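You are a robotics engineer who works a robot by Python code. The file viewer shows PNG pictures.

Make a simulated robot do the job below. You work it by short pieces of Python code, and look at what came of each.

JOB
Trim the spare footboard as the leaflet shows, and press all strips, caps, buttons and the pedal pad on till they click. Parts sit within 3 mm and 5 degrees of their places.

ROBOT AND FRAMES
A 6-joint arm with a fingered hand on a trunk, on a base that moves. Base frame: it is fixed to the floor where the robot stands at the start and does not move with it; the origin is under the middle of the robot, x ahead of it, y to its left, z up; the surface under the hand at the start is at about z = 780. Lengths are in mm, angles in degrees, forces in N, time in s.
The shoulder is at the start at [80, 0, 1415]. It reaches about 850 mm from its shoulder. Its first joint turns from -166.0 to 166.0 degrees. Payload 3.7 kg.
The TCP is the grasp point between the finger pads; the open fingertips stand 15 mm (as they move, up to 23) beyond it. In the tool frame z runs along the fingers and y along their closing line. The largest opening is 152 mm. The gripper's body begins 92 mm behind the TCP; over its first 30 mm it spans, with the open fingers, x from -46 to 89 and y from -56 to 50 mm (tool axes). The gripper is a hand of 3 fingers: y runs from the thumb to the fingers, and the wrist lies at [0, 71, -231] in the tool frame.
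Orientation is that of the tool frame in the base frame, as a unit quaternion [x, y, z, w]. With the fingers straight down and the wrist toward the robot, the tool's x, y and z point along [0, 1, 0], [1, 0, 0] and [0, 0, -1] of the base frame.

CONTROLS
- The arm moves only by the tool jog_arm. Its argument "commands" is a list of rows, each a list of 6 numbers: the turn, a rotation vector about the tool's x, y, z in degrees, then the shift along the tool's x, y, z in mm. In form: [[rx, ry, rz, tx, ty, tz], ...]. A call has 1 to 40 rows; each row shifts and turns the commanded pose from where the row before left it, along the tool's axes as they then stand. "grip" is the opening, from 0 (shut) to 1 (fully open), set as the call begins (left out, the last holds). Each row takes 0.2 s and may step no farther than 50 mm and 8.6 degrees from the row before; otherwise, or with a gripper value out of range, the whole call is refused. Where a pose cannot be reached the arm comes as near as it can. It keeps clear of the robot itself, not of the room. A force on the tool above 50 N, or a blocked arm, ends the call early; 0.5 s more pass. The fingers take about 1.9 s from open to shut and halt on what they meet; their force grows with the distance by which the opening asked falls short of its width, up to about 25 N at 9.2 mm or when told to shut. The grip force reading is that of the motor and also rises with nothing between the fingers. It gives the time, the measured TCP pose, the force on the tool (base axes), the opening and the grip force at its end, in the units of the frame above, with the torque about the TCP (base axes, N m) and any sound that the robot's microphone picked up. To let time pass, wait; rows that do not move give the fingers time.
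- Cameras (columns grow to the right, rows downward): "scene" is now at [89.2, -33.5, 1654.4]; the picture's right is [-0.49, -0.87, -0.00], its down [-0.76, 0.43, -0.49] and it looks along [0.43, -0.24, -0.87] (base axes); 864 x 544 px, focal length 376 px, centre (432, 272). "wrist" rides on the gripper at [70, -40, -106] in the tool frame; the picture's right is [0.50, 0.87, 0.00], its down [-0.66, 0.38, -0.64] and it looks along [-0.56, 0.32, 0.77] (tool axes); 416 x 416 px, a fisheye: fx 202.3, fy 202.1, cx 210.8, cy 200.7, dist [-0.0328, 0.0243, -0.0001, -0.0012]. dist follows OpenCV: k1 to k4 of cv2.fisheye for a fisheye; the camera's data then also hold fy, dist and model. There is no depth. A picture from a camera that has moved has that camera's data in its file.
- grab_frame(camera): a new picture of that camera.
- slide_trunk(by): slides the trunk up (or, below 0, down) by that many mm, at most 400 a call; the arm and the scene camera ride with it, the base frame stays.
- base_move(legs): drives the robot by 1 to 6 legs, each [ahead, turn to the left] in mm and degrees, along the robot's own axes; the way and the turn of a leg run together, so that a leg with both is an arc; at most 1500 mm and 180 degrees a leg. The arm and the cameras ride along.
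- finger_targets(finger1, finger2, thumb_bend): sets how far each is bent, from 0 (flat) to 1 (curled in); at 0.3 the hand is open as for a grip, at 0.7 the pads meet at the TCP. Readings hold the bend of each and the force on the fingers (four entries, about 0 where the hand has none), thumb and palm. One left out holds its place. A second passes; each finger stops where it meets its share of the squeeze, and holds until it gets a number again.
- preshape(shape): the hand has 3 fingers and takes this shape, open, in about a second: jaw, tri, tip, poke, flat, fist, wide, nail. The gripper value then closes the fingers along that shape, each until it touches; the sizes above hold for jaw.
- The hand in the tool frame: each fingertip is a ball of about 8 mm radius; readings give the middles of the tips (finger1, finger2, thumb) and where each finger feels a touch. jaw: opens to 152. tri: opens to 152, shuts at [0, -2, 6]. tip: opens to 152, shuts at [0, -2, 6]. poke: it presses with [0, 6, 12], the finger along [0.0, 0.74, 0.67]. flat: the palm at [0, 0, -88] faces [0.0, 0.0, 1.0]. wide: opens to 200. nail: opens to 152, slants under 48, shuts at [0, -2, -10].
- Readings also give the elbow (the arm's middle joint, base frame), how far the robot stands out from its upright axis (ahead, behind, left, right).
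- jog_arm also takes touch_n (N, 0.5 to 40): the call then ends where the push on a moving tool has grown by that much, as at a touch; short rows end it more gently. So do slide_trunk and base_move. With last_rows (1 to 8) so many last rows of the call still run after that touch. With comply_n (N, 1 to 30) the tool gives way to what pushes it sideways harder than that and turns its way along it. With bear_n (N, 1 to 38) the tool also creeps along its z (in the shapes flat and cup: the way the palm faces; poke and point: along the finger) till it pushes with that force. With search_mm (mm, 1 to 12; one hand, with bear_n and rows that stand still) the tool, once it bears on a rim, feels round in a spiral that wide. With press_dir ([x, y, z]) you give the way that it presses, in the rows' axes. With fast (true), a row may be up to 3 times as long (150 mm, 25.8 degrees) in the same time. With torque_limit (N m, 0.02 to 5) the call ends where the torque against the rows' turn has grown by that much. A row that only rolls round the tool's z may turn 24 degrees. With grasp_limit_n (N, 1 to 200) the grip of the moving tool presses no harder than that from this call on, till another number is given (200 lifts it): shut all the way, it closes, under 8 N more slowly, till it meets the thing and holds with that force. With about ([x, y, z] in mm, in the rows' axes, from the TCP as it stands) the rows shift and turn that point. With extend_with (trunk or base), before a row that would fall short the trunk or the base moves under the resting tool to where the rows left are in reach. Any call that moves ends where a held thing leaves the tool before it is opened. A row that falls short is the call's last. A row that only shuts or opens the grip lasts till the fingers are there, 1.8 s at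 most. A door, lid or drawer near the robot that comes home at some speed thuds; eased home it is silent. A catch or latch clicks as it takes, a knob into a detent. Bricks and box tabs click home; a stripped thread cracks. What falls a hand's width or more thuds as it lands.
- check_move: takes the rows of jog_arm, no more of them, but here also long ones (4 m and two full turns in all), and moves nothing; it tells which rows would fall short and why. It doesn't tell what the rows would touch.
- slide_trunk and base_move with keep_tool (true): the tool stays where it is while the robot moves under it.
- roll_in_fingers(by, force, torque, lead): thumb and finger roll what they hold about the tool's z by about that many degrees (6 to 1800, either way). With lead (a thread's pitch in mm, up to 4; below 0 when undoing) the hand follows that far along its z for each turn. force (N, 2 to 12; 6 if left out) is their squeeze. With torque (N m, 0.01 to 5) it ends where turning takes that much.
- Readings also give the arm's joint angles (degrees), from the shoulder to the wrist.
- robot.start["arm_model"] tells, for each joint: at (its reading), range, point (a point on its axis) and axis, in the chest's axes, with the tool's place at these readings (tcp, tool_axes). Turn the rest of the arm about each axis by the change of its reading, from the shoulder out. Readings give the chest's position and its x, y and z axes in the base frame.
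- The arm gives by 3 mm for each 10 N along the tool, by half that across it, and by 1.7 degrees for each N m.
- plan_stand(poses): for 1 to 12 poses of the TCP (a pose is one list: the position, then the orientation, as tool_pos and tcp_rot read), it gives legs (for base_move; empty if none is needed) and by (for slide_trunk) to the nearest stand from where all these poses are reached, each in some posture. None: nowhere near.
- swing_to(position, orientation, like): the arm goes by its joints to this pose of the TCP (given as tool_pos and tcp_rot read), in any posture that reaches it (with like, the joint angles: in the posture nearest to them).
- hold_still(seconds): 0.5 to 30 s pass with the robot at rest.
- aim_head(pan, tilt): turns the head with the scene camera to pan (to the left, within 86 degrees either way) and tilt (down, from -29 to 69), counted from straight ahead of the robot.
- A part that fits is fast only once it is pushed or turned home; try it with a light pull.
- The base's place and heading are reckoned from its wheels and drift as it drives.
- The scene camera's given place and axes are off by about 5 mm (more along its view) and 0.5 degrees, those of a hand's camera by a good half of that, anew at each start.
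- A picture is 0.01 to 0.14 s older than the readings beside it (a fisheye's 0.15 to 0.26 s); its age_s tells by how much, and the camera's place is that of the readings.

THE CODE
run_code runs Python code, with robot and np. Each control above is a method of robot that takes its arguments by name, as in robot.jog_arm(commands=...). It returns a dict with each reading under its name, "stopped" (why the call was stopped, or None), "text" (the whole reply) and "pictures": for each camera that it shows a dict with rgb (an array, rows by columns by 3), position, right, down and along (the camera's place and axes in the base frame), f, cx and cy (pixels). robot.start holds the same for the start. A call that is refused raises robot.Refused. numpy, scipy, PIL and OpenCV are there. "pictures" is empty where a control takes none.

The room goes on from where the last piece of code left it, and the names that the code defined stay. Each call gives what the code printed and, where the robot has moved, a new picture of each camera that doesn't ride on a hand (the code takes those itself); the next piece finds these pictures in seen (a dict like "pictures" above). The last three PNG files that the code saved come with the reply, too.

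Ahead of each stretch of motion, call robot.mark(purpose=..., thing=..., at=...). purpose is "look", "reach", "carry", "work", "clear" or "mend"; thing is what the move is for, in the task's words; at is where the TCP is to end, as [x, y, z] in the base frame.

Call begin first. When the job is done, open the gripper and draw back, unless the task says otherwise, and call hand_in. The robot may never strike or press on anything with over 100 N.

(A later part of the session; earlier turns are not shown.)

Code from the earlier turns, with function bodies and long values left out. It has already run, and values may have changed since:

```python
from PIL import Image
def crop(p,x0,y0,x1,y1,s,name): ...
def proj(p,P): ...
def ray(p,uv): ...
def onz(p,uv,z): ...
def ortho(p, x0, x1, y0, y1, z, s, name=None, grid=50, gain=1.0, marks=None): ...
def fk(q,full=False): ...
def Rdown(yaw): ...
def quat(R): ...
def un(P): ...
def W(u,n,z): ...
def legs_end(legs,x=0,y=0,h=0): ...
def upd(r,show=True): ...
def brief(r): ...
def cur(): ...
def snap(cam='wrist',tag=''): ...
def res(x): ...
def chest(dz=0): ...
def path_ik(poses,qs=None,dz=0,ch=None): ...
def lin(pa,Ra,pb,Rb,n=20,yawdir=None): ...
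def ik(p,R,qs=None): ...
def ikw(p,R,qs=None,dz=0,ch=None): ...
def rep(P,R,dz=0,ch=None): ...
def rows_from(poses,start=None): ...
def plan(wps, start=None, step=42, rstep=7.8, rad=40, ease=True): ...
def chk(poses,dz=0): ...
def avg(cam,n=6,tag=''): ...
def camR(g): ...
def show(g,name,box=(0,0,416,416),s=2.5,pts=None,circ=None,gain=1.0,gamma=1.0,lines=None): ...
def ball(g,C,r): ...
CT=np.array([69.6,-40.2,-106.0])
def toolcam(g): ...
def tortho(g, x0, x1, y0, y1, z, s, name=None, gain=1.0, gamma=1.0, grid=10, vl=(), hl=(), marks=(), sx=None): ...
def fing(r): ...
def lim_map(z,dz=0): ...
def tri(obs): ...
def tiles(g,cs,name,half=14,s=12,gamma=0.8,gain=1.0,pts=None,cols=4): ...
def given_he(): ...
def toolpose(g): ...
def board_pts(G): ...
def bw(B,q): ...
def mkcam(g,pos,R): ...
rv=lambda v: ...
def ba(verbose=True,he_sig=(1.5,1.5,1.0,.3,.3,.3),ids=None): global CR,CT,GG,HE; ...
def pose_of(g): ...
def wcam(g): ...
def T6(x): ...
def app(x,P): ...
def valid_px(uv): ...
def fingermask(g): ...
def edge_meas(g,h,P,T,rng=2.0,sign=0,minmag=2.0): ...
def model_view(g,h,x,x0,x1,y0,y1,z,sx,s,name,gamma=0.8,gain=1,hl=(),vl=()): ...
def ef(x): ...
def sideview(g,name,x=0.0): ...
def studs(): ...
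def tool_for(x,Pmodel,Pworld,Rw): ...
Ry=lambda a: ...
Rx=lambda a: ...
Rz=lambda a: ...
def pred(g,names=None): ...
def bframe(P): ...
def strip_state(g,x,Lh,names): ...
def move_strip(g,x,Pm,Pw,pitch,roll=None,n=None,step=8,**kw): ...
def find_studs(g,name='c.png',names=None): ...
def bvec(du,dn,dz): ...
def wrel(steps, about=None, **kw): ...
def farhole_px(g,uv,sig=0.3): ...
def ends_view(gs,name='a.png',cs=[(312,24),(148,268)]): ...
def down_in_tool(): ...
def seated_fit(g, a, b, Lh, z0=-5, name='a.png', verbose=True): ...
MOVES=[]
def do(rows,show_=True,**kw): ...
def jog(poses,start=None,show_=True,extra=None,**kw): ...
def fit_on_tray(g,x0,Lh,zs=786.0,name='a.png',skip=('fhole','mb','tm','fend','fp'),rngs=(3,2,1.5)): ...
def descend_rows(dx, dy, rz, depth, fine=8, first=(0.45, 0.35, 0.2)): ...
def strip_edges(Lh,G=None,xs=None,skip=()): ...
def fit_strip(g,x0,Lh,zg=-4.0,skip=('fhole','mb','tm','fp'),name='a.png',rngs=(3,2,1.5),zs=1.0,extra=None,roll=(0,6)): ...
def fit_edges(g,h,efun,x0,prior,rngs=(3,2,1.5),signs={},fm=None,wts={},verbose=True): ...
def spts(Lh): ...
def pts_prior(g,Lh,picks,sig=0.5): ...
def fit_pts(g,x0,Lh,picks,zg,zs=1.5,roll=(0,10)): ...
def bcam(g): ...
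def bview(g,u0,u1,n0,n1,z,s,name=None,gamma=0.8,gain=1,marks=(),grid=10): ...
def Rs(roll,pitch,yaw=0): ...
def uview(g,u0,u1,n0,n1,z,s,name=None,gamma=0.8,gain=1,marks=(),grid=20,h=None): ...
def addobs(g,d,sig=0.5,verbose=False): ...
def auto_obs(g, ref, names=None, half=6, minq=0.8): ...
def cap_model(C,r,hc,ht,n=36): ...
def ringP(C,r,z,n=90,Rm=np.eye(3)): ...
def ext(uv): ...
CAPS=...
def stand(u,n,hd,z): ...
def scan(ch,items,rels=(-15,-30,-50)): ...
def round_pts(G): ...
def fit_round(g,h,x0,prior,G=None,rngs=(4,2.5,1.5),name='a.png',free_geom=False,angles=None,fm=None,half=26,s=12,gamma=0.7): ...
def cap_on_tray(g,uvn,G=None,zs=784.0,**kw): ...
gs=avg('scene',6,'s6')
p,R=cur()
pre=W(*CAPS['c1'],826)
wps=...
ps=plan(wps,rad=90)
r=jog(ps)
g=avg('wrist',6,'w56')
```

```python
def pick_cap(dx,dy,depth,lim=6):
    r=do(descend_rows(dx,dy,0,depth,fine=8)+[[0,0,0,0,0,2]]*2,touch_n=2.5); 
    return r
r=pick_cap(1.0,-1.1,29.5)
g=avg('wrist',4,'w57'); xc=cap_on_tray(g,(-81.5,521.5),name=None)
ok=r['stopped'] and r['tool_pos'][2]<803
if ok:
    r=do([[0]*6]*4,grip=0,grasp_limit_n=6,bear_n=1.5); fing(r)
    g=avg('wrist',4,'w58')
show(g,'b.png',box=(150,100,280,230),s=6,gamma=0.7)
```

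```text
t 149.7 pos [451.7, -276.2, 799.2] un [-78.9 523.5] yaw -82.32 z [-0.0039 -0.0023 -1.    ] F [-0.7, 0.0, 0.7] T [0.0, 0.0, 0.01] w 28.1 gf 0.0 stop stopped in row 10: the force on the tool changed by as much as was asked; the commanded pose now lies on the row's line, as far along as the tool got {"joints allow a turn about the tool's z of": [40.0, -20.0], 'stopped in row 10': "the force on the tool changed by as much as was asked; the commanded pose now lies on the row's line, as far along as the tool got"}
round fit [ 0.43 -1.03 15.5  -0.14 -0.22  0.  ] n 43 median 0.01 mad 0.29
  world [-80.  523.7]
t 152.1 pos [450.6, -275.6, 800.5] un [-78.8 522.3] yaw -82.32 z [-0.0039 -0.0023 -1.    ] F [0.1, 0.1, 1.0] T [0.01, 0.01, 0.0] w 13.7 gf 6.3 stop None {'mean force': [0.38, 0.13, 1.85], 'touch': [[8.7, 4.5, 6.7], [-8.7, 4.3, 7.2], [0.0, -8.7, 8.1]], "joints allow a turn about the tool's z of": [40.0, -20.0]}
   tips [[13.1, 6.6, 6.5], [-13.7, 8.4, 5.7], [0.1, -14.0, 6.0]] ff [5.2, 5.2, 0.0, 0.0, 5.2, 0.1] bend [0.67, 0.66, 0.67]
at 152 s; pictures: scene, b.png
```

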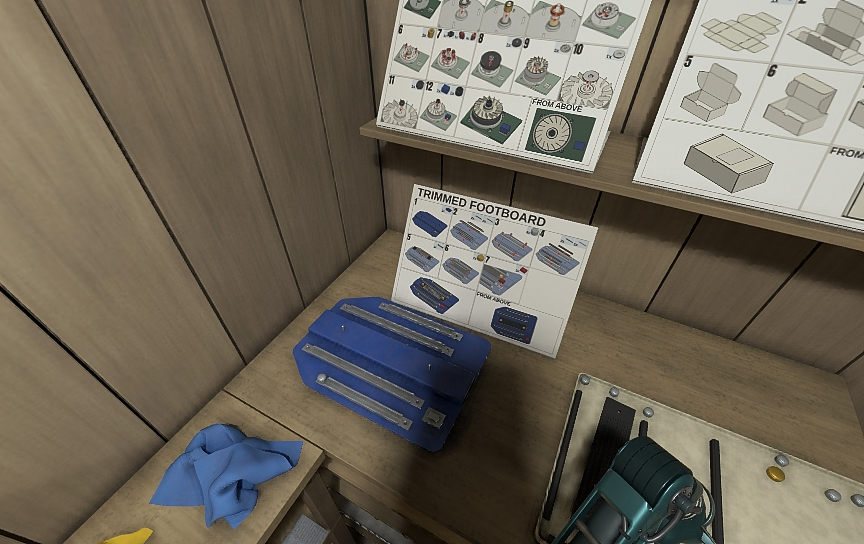

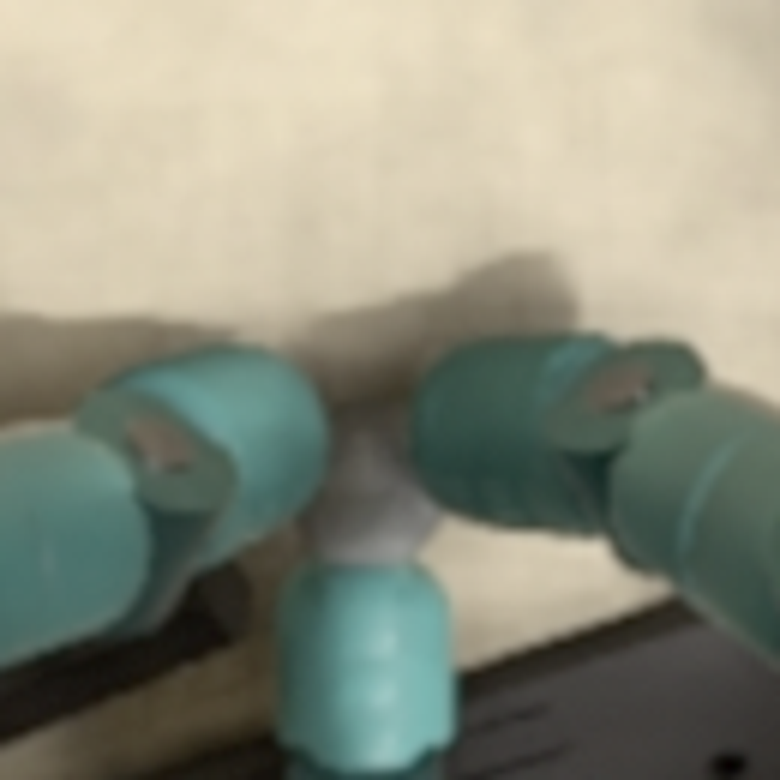

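```python
def carry(wps,lift=((0,0,-4),(0,0,-9),(0,0,-14)),rad=90,run=True,**kw):
    p,R=cur(); pre=[]; q=p.copy()
    for l in lift: q=q+np.array([0,0,-l[2]]); pre.append((q.copy(),R))
    ps=plan(wps,start=(q,R),rad=rad)
    # no second slow start
    o=chk(pre+ps); print([un(a).round().astype(int).tolist()+[round(a[2])] for a,b in ps])
    if run:
        assert o[:,0].max()<1.0
        r=jog(pre+ps,**kw); fing(r); return r
ST=studs(); tgt=ST['NIL'].copy(); tgt[2]=816+16+17.5
robot.mark(purpose='carry',thing='cap',at=[float(v) for v in (tgt-[0,0,26]).round(0)])
wps=[(W(20,585,850),Rdown(-76)),(W(220,620,876),Rdown(-64)),(W(480,570,874),Rdown(-56)),(tgt+[0,0,14],Rdown(-54)),(tgt,Rdown(-54))]
r=carry(wps)
g=avg('wrist',6,'w59'); show(g,'b.png',gamma=0.7,pts=list(pred(g).values())); find_studs(g)
```

```text
max err 19.4 J6min -112 J7 -153..-82 J4min 13 elbow zmin 895 (n 278)
[[-62, 533, 831], [-32, 552, 838], [4, 571, 845], [42, 585, 852], [82, 595, 858], [122, 603, 863], [163, 609, 868], [204, 612, 872], [246, 611, 874], [287, 607, 875], [328, 599, 875], [369, 591, 875], [409, 584, 874], [450, 576, 874], [491, 568, 872], [532, 560, 870], [572, 552, 866], [600, 546, 861], [606, 545, 850]]
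Traceback (most recent call last):
  File "code108", line 14, in <module>
    r=carry(wps)
  File "code108", line 9, in carry
    assert o[:,0].max()<1.0
           ^^^^^^^^^^^^^^^^
AssertionError
at 152 s; pictures: none, as the robot has not moved
```

```python
for nmid,zmid in ((630,880),(640,884)):
    wps=[(W(20,590,850),Rdown(-76)),(W(220,nmid,zmid),Rdown(-64)),(W(470,590,892),Rdown(-56)),(tgt+[0,0,50],Rdown(-54))]
    carry(wps,run=False)
print(rep(tgt,Rdown(-54),dz=-50), rep(tgt-[0,0,45],Rdown(-54),dz=-50), rep(tgt-[0,0,45],Rdown(-54),dz=-70))
for k in ('c3','c4','c5'):
    print(k,rep(W(*CAPS[k],800),Rdown(-58),dz=-50))
for k in ('NOR','NIR','FIR','FOR'):
    for yaw in (-50,8.5): print(k,yaw,rep(ST[k]+[0,0,36],Rdown(yaw),dz=-50),rep(ST[k]+[0,0,0],Rdown(yaw),dz=-50))
```

```text
max err 12.9 J6min -112 J7 -153..-85 J4min 13 elbow zmin 895 (n 278)
[[-62, 534, 831], [-33, 553, 838], [2, 574, 845], [39, 589, 852], [79, 601, 859], [119, 610, 865], [159, 617, 871], [200, 621, 876], [241, 622, 880], [282, 619, 883], [323, 613, 885], [364, 607, 887], [405, 600, 889], [445, 592, 891], [486, 583, 893], [525, 571, 895], [565, 559, 897], [592, 549, 899], [606, 545, 900]]
max err 12.9 J6min -111 J7 -153..-85 J4min 13 elbow zmin 895 (n 278)
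[[-62, 534, 831], [-33, 554, 838], [2, 574, 845], [39, 591, 853], [78, 604, 860], [118, 614, 867], [158, 624, 873], [199, 629, 879], [240, 630, 883], [282, 627, 886], [323, 619, 887], [363, 611, 889], [404, 603, 890], [445, 594, 891], [485, 583, 893], [525, 572, 895], [564, 559, 897], [592, 549, 899], [606, 545, 900]]
[-63, 75, 13, -40, -89, -85] e12.9 elb [393, 355] z1123 [-63, 71, 13, -40, -84, -82] e18.6 elb [389, 353] z1098 [-63, 73, 13, -40, -86, -83] e15.8 elb [391, 354] z1089
c3 [15, 42, 74, -13, -78, -162] e0.0 elb [26, 444] z947
c4 [7, 42, 74, -18, -80, -155] e0.0 elb [59, 451] z948
c5 [0, 42, 75, -21, -82, -149] e0.0 elb [89, 451] z945
NOR -50 [-50, 21, 122, -48, -115, -137] e28.6 elb [212, 299] z871 [-49, 20, 118, -45, -115, -133] e10.7 elb [203, 295] z867
NOR 8.5 [-40, 20, 131, -6, -111, -172] e13.7 elb [188, 313] z868 [-41, 15, 128, -7, -103, -172] e10.3 elb [171, 291] z856
NIR -50 [-44, 28, 112, -43, -115, -138] e10.3 elb [225, 337] z893 [-44, 26, 109, -41, -113, -134] e0.0 elb [215, 329] z884
NIR 8.5 [-35, 24, 122, -3, -106, -172] e23.2 elb [191, 340] z880 [-36, 20, 119, -5, -99, -172] e21.3 elb [179, 319] z868
FIR -50 [-33, 44, 81, -34, -100, -134] e0.0 elb [234, 421] z957 [-33, 41, 78, -34, -96, -131] e0.0 elb [228, 412] z945
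FIR 8.5 [-25, 40, 91, 6, -91, 172] e11.7 elb [194, 421] z936 [-25, 36, 88, 6, -85, 172] e9.7 elb [188, 409] z923
FOR -50 [-30, 52, 66, -33, -92, -132] e0.0 elb [236, 450] z992 [-30, 49, 62, -33, -87, -129] e0.0 elb [232, 443] z981
FOR 8.5 [-23, 46, 77, 6, -83, 172] e2.5 elb [197, 449] z967 [-23, 44, 74, 6, -78, 172] e0.6 elb [193, 440] z955
at 152 s; pictures: none, as the robot has not moved
```

```python
for dz in (0,-25,-50):
    print(dz,'NIL',rep(tgt,Rdown(4.6),dz=dz), rep(tgt-[0,0,45],Rdown(4.6),dz=dz))
    for k in ('c3','c4','c5'): print('   ',k,rep(W(*CAPS[k],797),Rdown(-58),dz=dz))
    for k in ('NOR','NIR','FIR','FOR'): print('   ',k,rep(ST[k]+[0,0,36],Rdown(-50),dz=dz),rep(ST[k]+[0,0,-6],Rdown(-50),dz=dz))
```

```text
0 NIL [-60, 54, 50, -21, -69, -147] e0.0 elb [347, 349] z1053 [-60, 53, 41, -23, -61, -143] e0.0 elb [346, 348] z1051
    c3 [15, 40, 67, -14, -69, -160] e0.0 elb [28, 434] z986
    c4 [7, 40, 67, -18, -71, -152] e0.0 elb [60, 441] z987
    c5 [0, 39, 68, -22, -74, -146] e0.0 elb [89, 441] z984
    NOR [-49, 19, 116, -44, -115, -131] e3.5 elb [201, 294] z916 [-49, 16, 112, -41, -110, -125] e0.0 elb [187, 282] z908
    NIR [-44, 24, 108, -40, -111, -132] e0.0 elb [210, 323] z930 [-44, 21, 104, -39, -105, -126] e0.0 elb [197, 310] z920
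    FIR [-33, 41, 77, -34, -94, -130] e0.0 elb [226, 408] z990 [-33, 38, 72, -34, -88, -126] e0.0 elb [221, 400] z981
    FOR [-30, 49, 60, -33, -85, -127] e0.0 elb [231, 441] z1028 [-30, 47, 54, -33, -79, -123] e0.0 elb [228, 437] z1021
-25 NIL [-60, 55, 53, -21, -74, -148] e0.0 elb [349, 350] z1032 [-60, 53, 46, -22, -66, -145] e0.0 elb [346, 348] z1025
    c3 [15, 41, 71, -13, -73, -161] e0.0 elb [27, 438] z965
    c4 [7, 41, 70, -18, -75, -153] e0.0 elb [60, 445] z966
    c5 [0, 40, 72, -22, -78, -148] e0.0 elb [89, 445] z963
    NOR [-50, 20, 119, -45, -115, -134] e16.3 elb [206, 296] z893 [-49, 18, 114, -43, -113, -129] e0.0 elb [196, 290] z888
    NIR [-44, 27, 110, -42, -114, -135] e0.0 elb [219, 333] z913 [-44, 23, 106, -40, -108, -129] e0.0 elb [205, 318] z900
    FIR [-33, 42, 79, -34, -97, -132] e0.0 elb [230, 414] z973 [-33, 40, 75, -34, -91, -128] e0.0 elb [224, 405] z961
    FOR [-30, 50, 63, -33, -89, -130] e0.0 elb [233, 445] z1009 [-30, 48, 58, -33, -83, -126] e0.0 elb [230, 439] z999
-50 NIL [-60, 56, 56, -20, -77, -150] e0.0 elb [353, 352] z1015 [-60, 54, 51, -21, -70, -147] e0.0 elb [347, 349] z1003
    c3 [15, 42, 74, -13, -77, -162] e0.0 elb [26, 444] z946
    c4 [7, 42, 73, -18, -79, -155] e0.0 elb [59, 451] z947
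    c5 [0, 41, 75, -21, -82, -149] e0.0 elb [89, 450] z944
    NOR [-50, 21, 122, -48, -115, -137] e28.6 elb [212, 299] z871 [-49, 19, 117, -44, -115, -132] e7.7 elb [202, 295] z867
    NIR [-44, 28, 112, -43, -115, -138] e10.3 elb [225, 337] z893 [-44, 25, 109, -41, -112, -133] e0.0 elb [213, 326] z882
    FIR [-33, 44, 81, -34, -100, -134] e0.0 elb [234, 421] z957 [-33, 41, 78, -34, -95, -131] e0.0 elb [227, 410] z943
    FOR [-30, 52, 66, -33, -92, -132] e0.0 elb [236, 450] z992 [-30, 49, 61, -33, -86, -128] e0.0 elb [231, 442] z980
at 152 s; pictures: none, as the robot has not moved
```

```python
wps=[(W(20,585,850),Rdown(-70)),(W(220,612,876),Rdown(-42)),(W(480,570,874),Rdown(-8)),(tgt+[0,0,14],Rdown(4.6)),(tgt,Rdown(4.6))]
r=carry(wps)
g=avg('wrist',6,'w59'); show(g,'b.png',gamma=0.7,pts=list(pred(g).values())); find_studs(g)
```

```text
max err 0.0 J6min -106 J7 -153..-147 J4min 50 elbow zmin 895 (n 278)
[[-62, 533, 831], [-32, 552, 838], [4, 571, 845], [42, 584, 852], [82, 593, 858], [123, 599, 863], [163, 604, 868], [205, 605, 872], [246, 604, 874], [287, 601, 875], [328, 595, 875], [369, 588, 875], [410, 581, 874], [450, 574, 874], [491, 567, 872], [532, 560, 870], [572, 552, 866], [600, 546, 861], [606, 545, 850]]
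t 156.8 pos [734.5, 347.2, 847.8] un [605.4 541.8] yaw 4.78 z [-2.8e-03 -1.0e-04 -1.0e+00] F [0.5, -0.6, -0.1] T [0.01, 0.0, 0.02] w 13.4 gf 6.3 stop None {'touch': [[7.6, 4.6, 7.7], [-7.9, 4.6, 7.7], [-0.1, -8.2, 8.1]], "joints allow a turn about the tool's z of": [30.0, -20.0]}
   tips [[12.6, 6.8, 6.4], [-13.0, 8.2, 6.5], [0.1, -14.0, 6.0]] ff [4.2, 4.3, 0.1, 0.0, 4.4, 0.1] bend [0.67, 0.66, 0.67]
{'FIL': [98.6, 24.1], 'CL': [215.3, 49.0], 'NIL': [207.3, 160.7], 'NOL': [315.8, 162.2]}
at 157 s; pictures: scene, b.png, c.png
```

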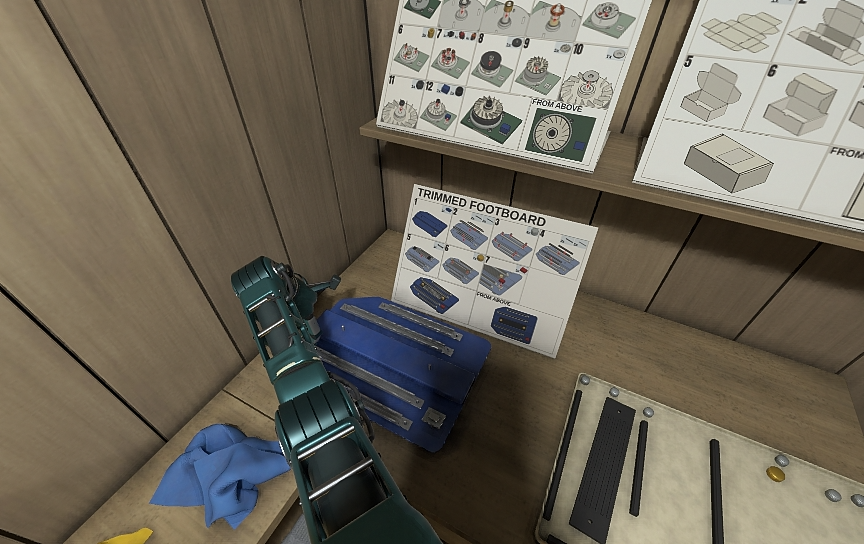

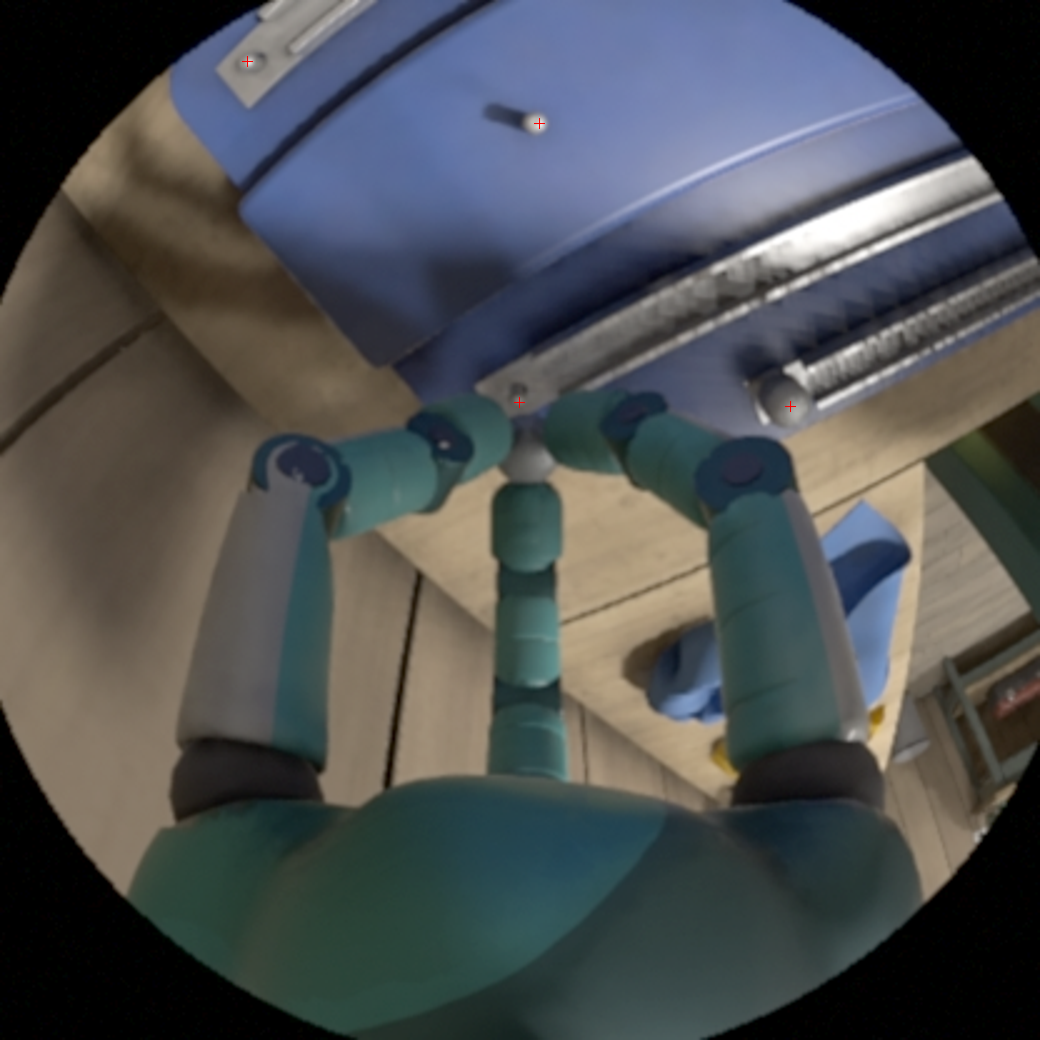

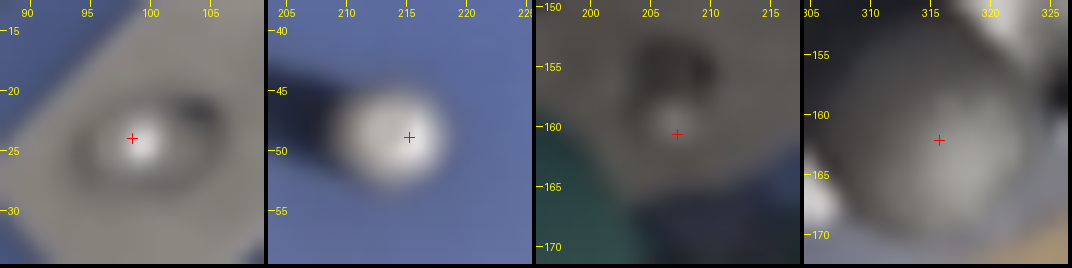

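```python
addobs(g,{'FIL':(99.1,24.3,0.7),'CL':(214.2,49.0),'NIL':(206.9,159.7,0.4)})
def stud_tool(g,name,uv=None):
    p,R=pose_of(g); s=R.T@(studs()[name]-p); print('stud in tool',s.round(2),end=' ')
    if uv is not None:
        d=ray(toolcam(g),uv); print('direct',(CT+d*(s[2]-CT[2])/d[2]).round(2),end='')
    print(); return s
s=stud_tool(g,'NIL',(206.9,159.7)); g59=g
xc=fit_round(g,toolcam(g),[-0.5,0.2,15.8,0,0,0],lambda x:np.r_[(x[2]-15.8)/0.3,x[3:6]/2],name='a.png',rngs=(2.5,1.5))
```

```text
res {'FIL': [-0.3, -0.2], 'CL': [0.2, -0.1], 'NIL': [-0.0, 0.2]} DP [-0.23 -0.08  0.79 -0.   -0.02 -0.02]
stud in tool [ 1.03 -3.35 35.01] direct [ 1.22 -3.45 35.01]
round fit [ 0.34  0.27 15.85  0.14  0.22  0.  ] n 9 median 0.11 mad 0.11
at 157 s; pictures: a.png
```

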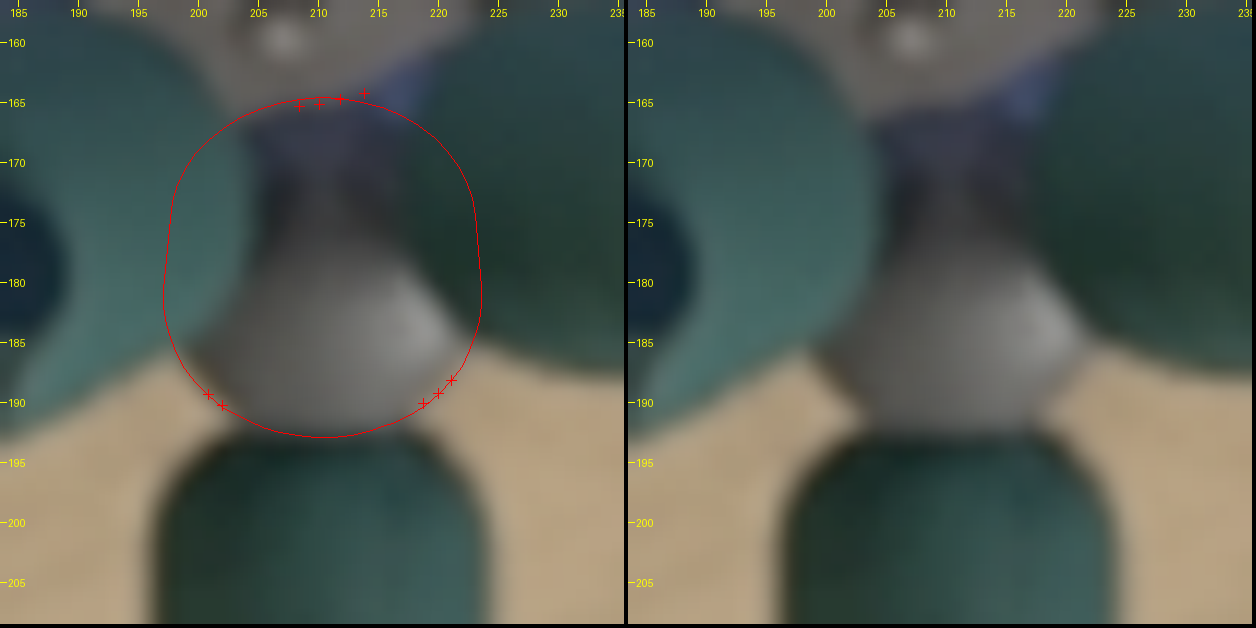

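```python
def track(ref,tag,name,names=None,pic=True):
    g=avg('wrist',5,tag); d=auto_obs(g,ref,names=names); print({k:(float(v[0]),float(v[1])) for k,v in d.items()})
    if d: addobs(g,d)
    s=stud_tool(g,name)
    if pic: show(g,'b.png',box=(150,100,280,230),s=6,gamma=0.7)
    return g,s
r=do([[0,0,0,0.5,-2.0,4],[0,0,0,0.3,-1.2,5],[0,0,0,0.1,-0.4,3]])
g,s=track(g59,'w60','NIL',['FIL','CL']); find_studs(g)
```

```text
t 157.7 pos [740.2, 344.8, 838.0] un [605.4 548. ] yaw 4.78 z [-0.0015  0.0014 -1.    ] F [-0.6, 0.6, 0.2] T [-0.04, -0.04, -0.01] w 13.4 gf 5.9 stop None {'touch': [[7.2, 4.2, 8.3], [-7.9, 4.8, 7.8], [0.2, -7.4, 8.0]], "joints allow a turn about the tool's z of": [30.0, -20.0]}
{'FIL': (97.22, 25.86), 'CL': (222.49, 54.09)}
res {'FIL': [-0.5, -0.2], 'CL': [-0.0, 0.2]} DP [ 0.31  0.82  0.39 -0.01 -0.05  0.03]
stud in tool [-0.08  1.43 24.64] 
{'FIL': [96.7, 25.7], 'CL': [222.5, 54.3], 'NIL': [211.7, 170.5], 'NOL': [322.6, 171.7]}
at 158 s; pictures: scene, b.png, c.png
```

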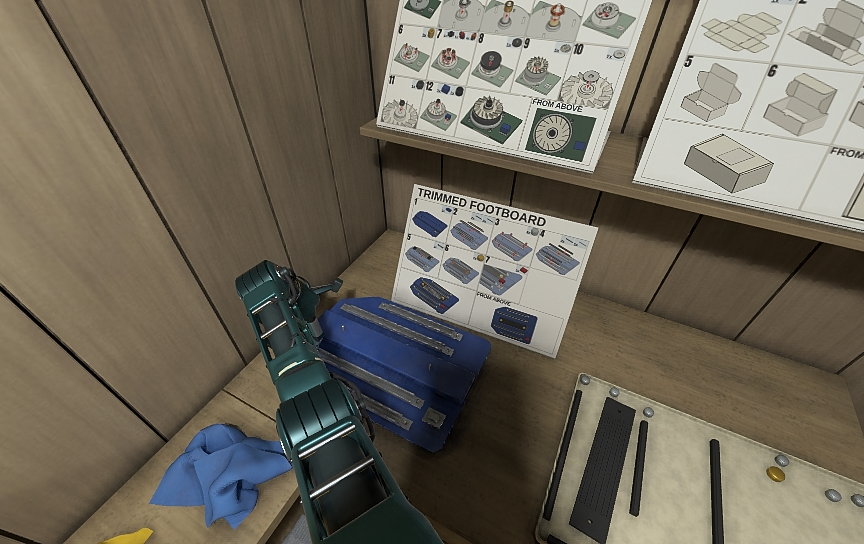

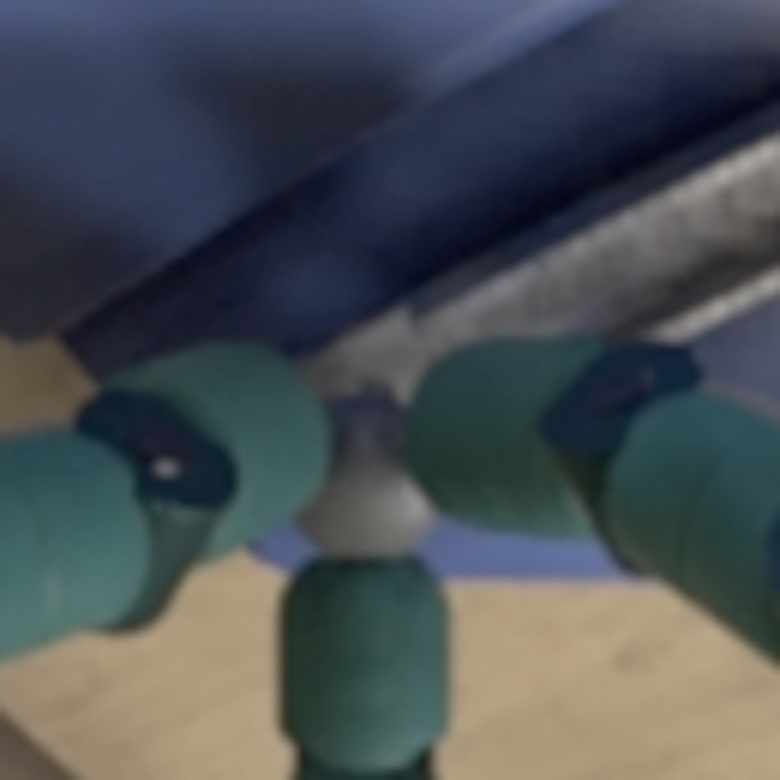

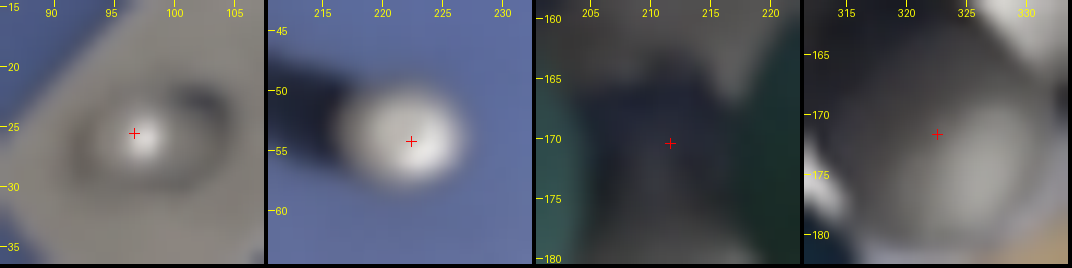

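```python
g60=g
r=do([[0,0,0,-0.3,1.0,0]]+[[0]*6]*6,bear_n=4); fing(r)
g,s=track(g60,'w61','NIL',['FIL','CL'])
```

```text
t 159.6 pos [738.1, 345.2, 829.3] un [604.9 545.9] yaw 4.78 z [ 0.0012  0.0043 -1.    ] F [-1.2, -0.4, 5.6] T [-0.01, 0.05, -0.01] w 12.3 gf 4.8 stop None {'mean force': [-0.39, 0.12, 1.8], 'touch': [[5.8, 3.4, 12.1], [-7.9, 4.2, 11.0], [0.0, -5.5, 10.3]], "joints allow a turn about the tool's z of": [30.0, -20.0]}
   tips [[8.7, 4.6, 4.1], [-10.3, 6.6, 4.2], [0.1, -10.2, 3.9]] ff [4.4, 3.8, 0.1, 0.1, 1.5, 0.0] bend [0.7, 0.69, 0.67]
{'FIL': (89.67, 23.74), 'CL': (222.59, 52.01)}
res {'FIL': [-0.2, -0.1], 'CL': [-0.2, 0.1]} DP [ 0.7   0.81  0.15 -0.01 -0.02  0.05]
stud in tool [ 0.49  0.49 16.11]
at 160 s; pictures: scene, b.png
```

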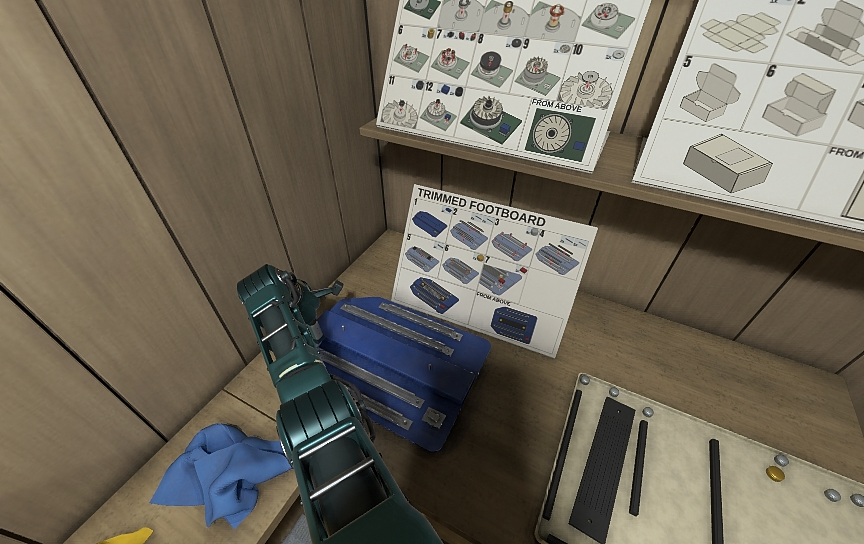

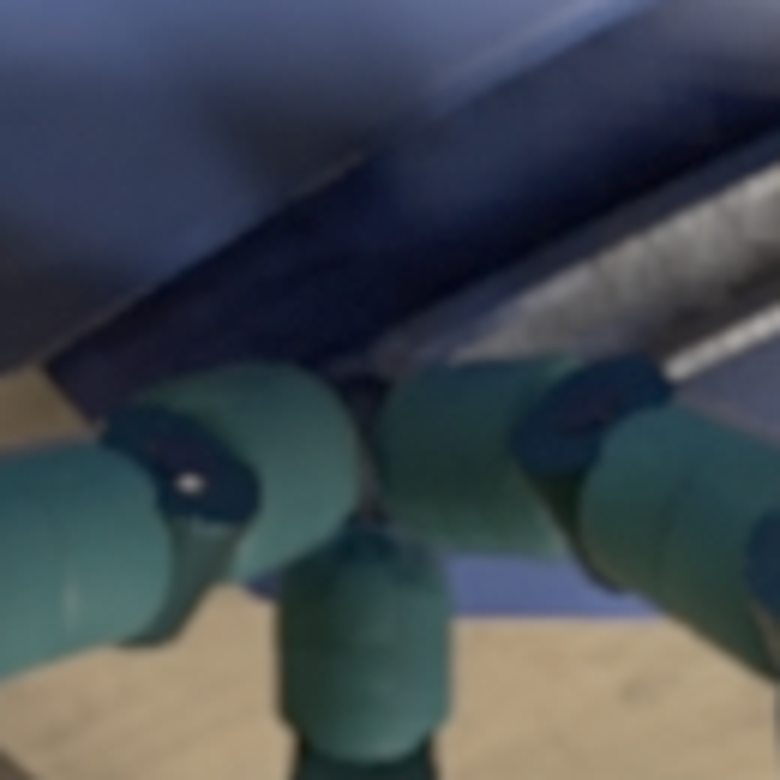

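```python
g61=g
robot.mark(purpose='work',thing='cap',at=[738,345,826])
r=do([[0]*6]*7,bear_n=22,grasp_limit_n=14,grip=0); fing(r)
g,s=track(g61,'w62','NIL',['FIL','CL'])
```

```text
t 161.2 pos [738.8, 346.2, 827.4] un [606.1 546.2] yaw 4.78 z [ 0.0084  0.0032 -1.    ] F [-4.4, -2.9, 21.4] T [-0.11, 0.1, -0.03] w 13.8 gf 4.6 stop None {'mean force': [-3.96, -2.92, 17.14], 'touch': [[6.7, 4.9, 10.3], [-6.5, 4.2, 9.7], [0.3, -5.6, 8.9]], "joints allow a turn about the tool's z of": [20.0, -20.0], 'heard': 'snap'}
   tips [[8.7, 4.6, 4.1], [-10.1, 5.9, 3.0], [0.1, -10.2, 3.9]] ff [14.9, 7.5, 0.1, 0.1, 4.3, 0.1] bend [0.7, 0.69, 0.67]
{'FIL': (88.45, 23.45), 'CL': (222.22, 51.75)}
res {'FIL': [0.0, -0.0], 'CL': [-0.1, -0.0]} DP [ 0.3   0.05 -0.01 -0.    0.    0.01]
stud in tool [ 0.55  0.36 14.25]
at 161 s; pictures: scene, b.png
```

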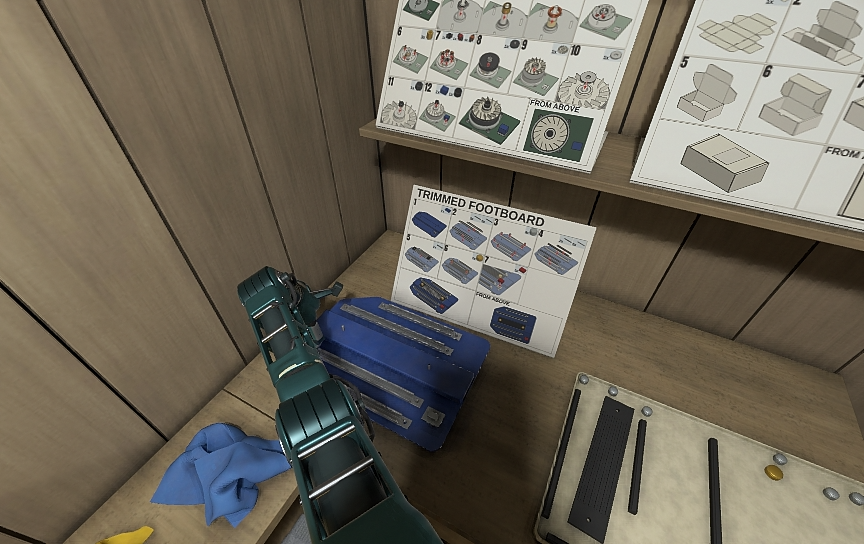

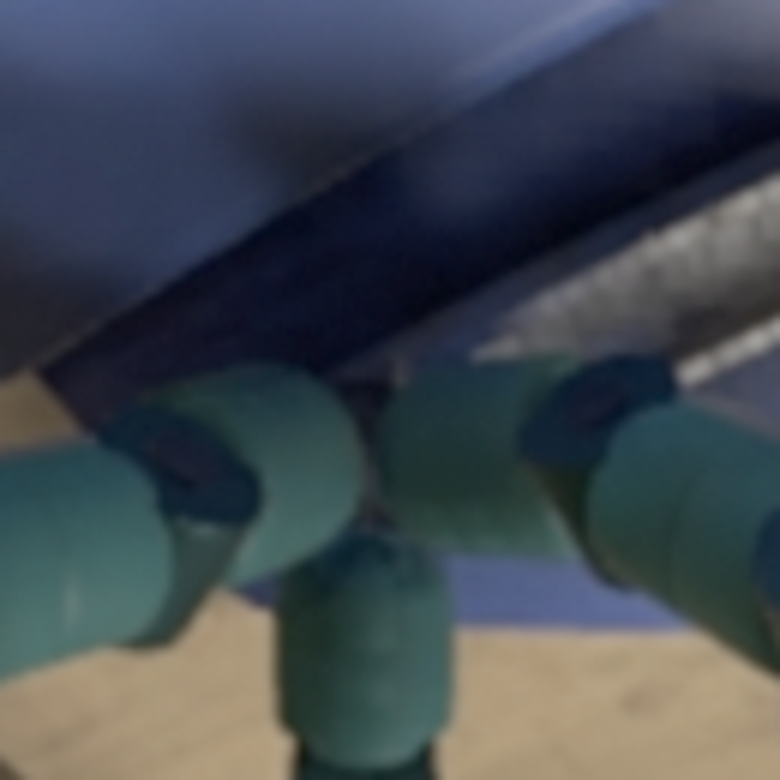

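```python
def clear_up(dz,grip,thing,unload=0):
    p,R=cur(); robot.mark(purpose='clear',thing=thing,at=[float(v) for v in (p+[0,0,dz]).round(0)])
    T=dz+unload; n=2 if T<45 else 3; w=np.array([0.42,0.58] if n==2 else [0.28,0.38,0.34])
    return do([[0,0,0,0,0,-T*k] for k in w],grip=grip)
r=clear_up(26,0.17,'cap',unload=13)
robot.mark(purpose='reach',thing='cap',at=[float(v) for v in W(*CAPS['c3'],800).round(0)])
pre=W(CAPS['c3'][0]-1,CAPS['c3'][1]-1,828)
wps=[(W(540,565,880),Rdown(-4)),(W(250,660,880),Rdown(-32)),(W(0,725,856),Rdown(-54)),(pre+[0,0,14],Rdown(-58)),(pre,Rdown(-58))]
ps=plan(wps,rad=90); o=chk(ps); print([un(p).round().tolist()+[round(p[2])] for p,R in ps]); assert o[:,0].max()<1
r=jog(ps); fing(r)
g=avg('wrist',6,'w63'); show(g,'b.png',gamma=0.8); xc=cap_on_tray(g,CAPS['c3'])
```

```text
t 162.8 pos [738.0, 346.0, 854.2] un [605.6 545.5] yaw 4.78 z [-1.0e-04  2.8e-03 -1.0e+00] F [0.0, 0.4, -0.2] T [0.02, -0.05, 0.02] w 25.5 gf 0.0 stop None {"joints allow a turn about the tool's z of": [30.0, -20.0]}
max err 0.0 J6min -98 J7 -162..-148 J4min 59 elbow zmin 953 (n 400)
[[588.0, 551.0, 861], [557.0, 560.0, 872], [520.0, 572.0, 877], [482.0, 584.0, 880], [444.0, 596.0, 880], [406.0, 609.0, 880], [369.0, 621.0, 880], [331.0, 634.0, 880], [293.0, 646.0, 879], [255.0, 657.0, 878], [217.0, 668.0, 876], [179.0, 679.0, 873], [140.0, 689.0, 869], [102.0, 698.0, 866], [64.0, 708.0, 862], [25.0, 718.0, 858], [-13.0, 728.0, 853], [-51.0, 736.0, 847], [-77.0, 742.0, 840], [-82.0, 743.0, 828]]
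t 167.2 pos [655.5, -365.7, 826.1] un [-82.2 746.1] yaw -57.95 z [-0.0036  0.0052 -1.    ] F [-0.1, 0.1, 1.0] T [0.0, -0.01, -0.02] w 25.4 gf 0.0 stop None {"joints allow a turn about the tool's z of": [70.0, -10.0]}
   tips [[17.5, 9.8, 5.4], [-17.6, 10.6, 6.3], [0.7, -20.6, 6.4]] ff [0.0, 0.0, 0.1, 0.0, 0.0, 0.0] bend [0.63, 0.63, 0.63]
round fit [ 1.4  -0.71 42.32  0.3  -0.   -0.  ] n 36 median 0.03 mad 0.44
  world [-83.2 745.1]
at 167 s; pictures: scene, b.png, a.png
```

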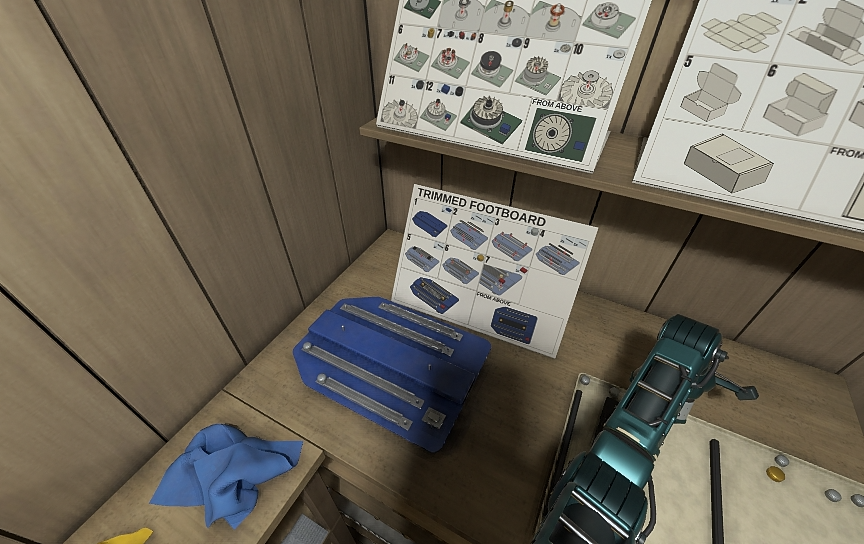

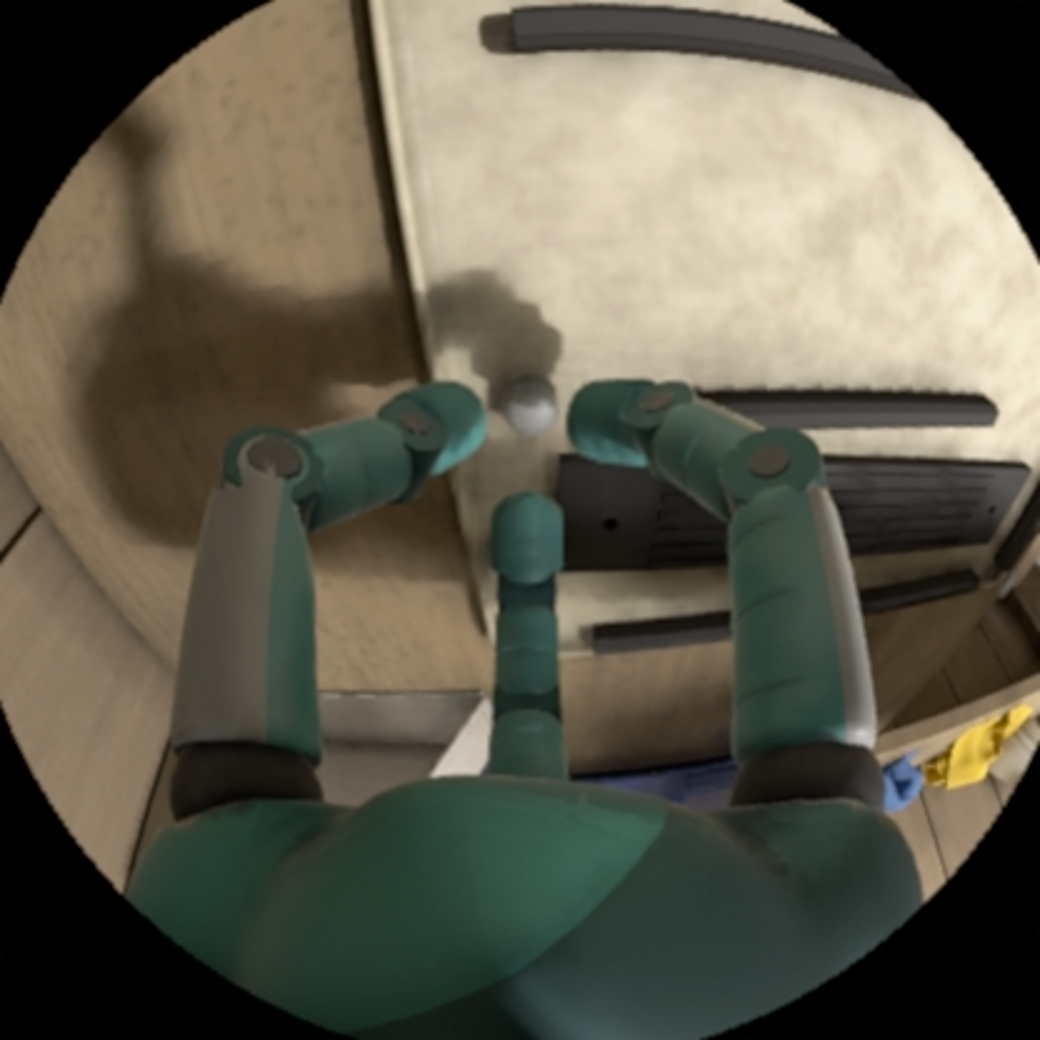

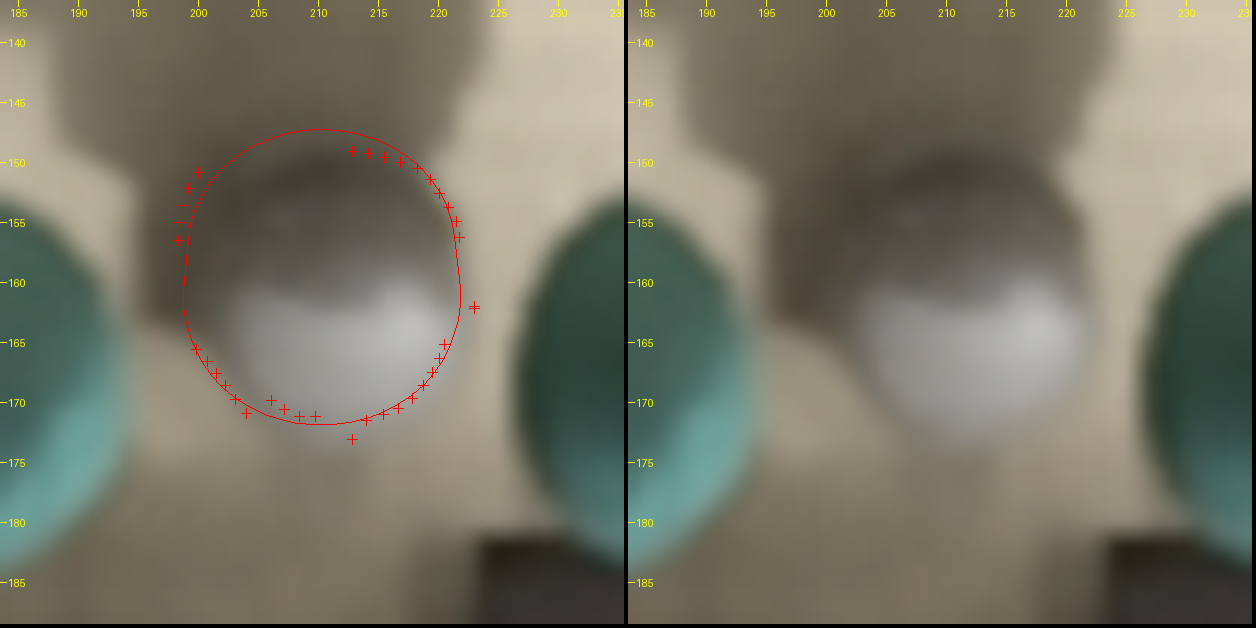

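```python
def tipmarks(c,yaw,r,rb=8.3):
    out=[]
    for a in (0,117,-117.6):
        t=np.radians(yaw+22.87+a); q=np.array(c)+r*np.array([np.sin(t),np.cos(t)])
        out.append(q+rb*np.stack([np.sin(np.linspace(0,6.29,30)),np.cos(np.linspace(0,6.29,30))],1))
    return out
p,R=pose_of(g); cc=un(p+R@np.array([0.5,1.0,42.3])); print(cc)
I1=uview(g,-130,-30,700,790,784,7,marks=tipmarks(cc,-58,20.3)+[cc],grid=10); I2=uview(g,-130,-30,700,790,792,7,marks=tipmarks(cc,-58,20.3)+[cc],grid=10)
O=Image.new('RGB',(1410,630)); O.paste(I1,(0,0)); O.paste(I2,(710,0)); O.save('a.png')
```

```text
[-81.5154725  744.22991397]
at 167 s; pictures: a.png
```

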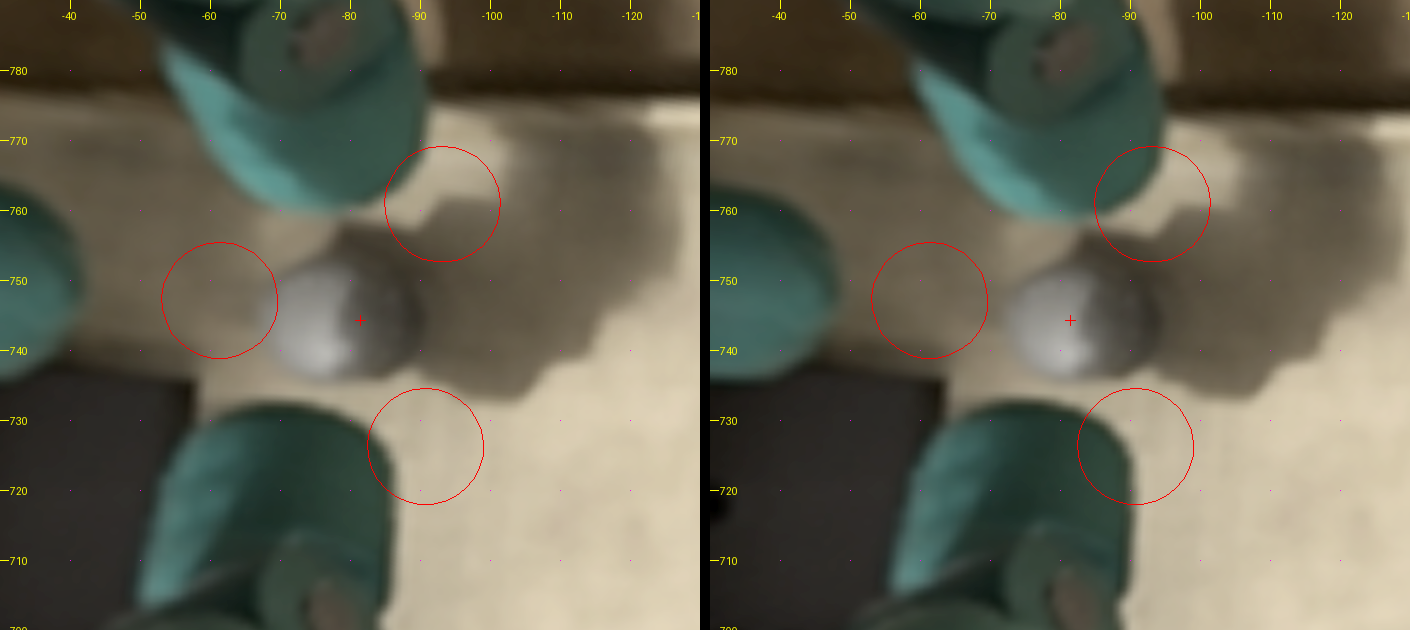

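```python
r=pick_cap(2.0,2.3,28.0)
g=avg('wrist',4,'w64'); I1=show(g,None,box=(150,100,280,230),s=5,gamma=0.7)
if r['stopped'] and r['tool_pos'][2]<802:
    r=do([[0]*6]*4,grip=0,grasp_limit_n=5,bear_n=2); fing(r)
    g=avg('wrist',4,'w65')
I2=show(g,None,box=(150,100,280,230),s=5,gamma=0.7)
def side(ims,name):
    O=Image.new('RGB',(sum(i.width+6 for i in ims),max(i.height for i in ims))); x=0
    for i in ims: O.paste(i,(x,0)); x+=i.width+6
    O.save(name)
side([I1,I2],'b.png')
```

```text
t 169.8 pos [650.5, -366.0, 799.5] un [-84.4 741.6] yaw -57.95 z [-0.0025  0.0014 -1.    ] F [1.3, -1.2, 1.5] T [-0.01, -0.01, -0.02] w 25.7 gf 0.1 stop stopped in row 10: the force on the tool changed by as much as was asked; the commanded pose now lies on the row's line, as far along as the tool got {'touch': [None, [-18.7, 17.0, 9.3], [0.5, -22.9, 16.1]], "joints allow a turn about the tool's z of": [70.0, -10.0], 'stopped in row 10': "the force on the tool changed by as much as was asked; the commanded pose now lies on the row's line, as far along as the tool got"}
t 171.2 pos [650.9, -364.0, 799.6] un [-82.4 741.2] yaw -57.95 z [-0.0025  0.0014 -1.    ] F [1.5, -0.3, 1.1] T [-0.02, -0.07, -0.01] w 17.2 gf 5.0 stop None {'mean force': [0.2, -0.52, 1.21], 'touch': [[1.5, 0.7, 7.1], [-12.6, 6.9, 7.2], [-3.4, -10.9, 6.4]], "joints allow a turn about the tool's z of": [70.0, -10.0]}
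   tips [[6.9, 3.5, 5.1], [-14.9, 9.9, 5.7], [0.0, -17.5, 4.5]] ff [2.1, 3.9, 0.1, 0.0, 3.0, 0.0] bend [0.7, 0.65, 0.65]
at 171 s; pictures: scene, b.png
```

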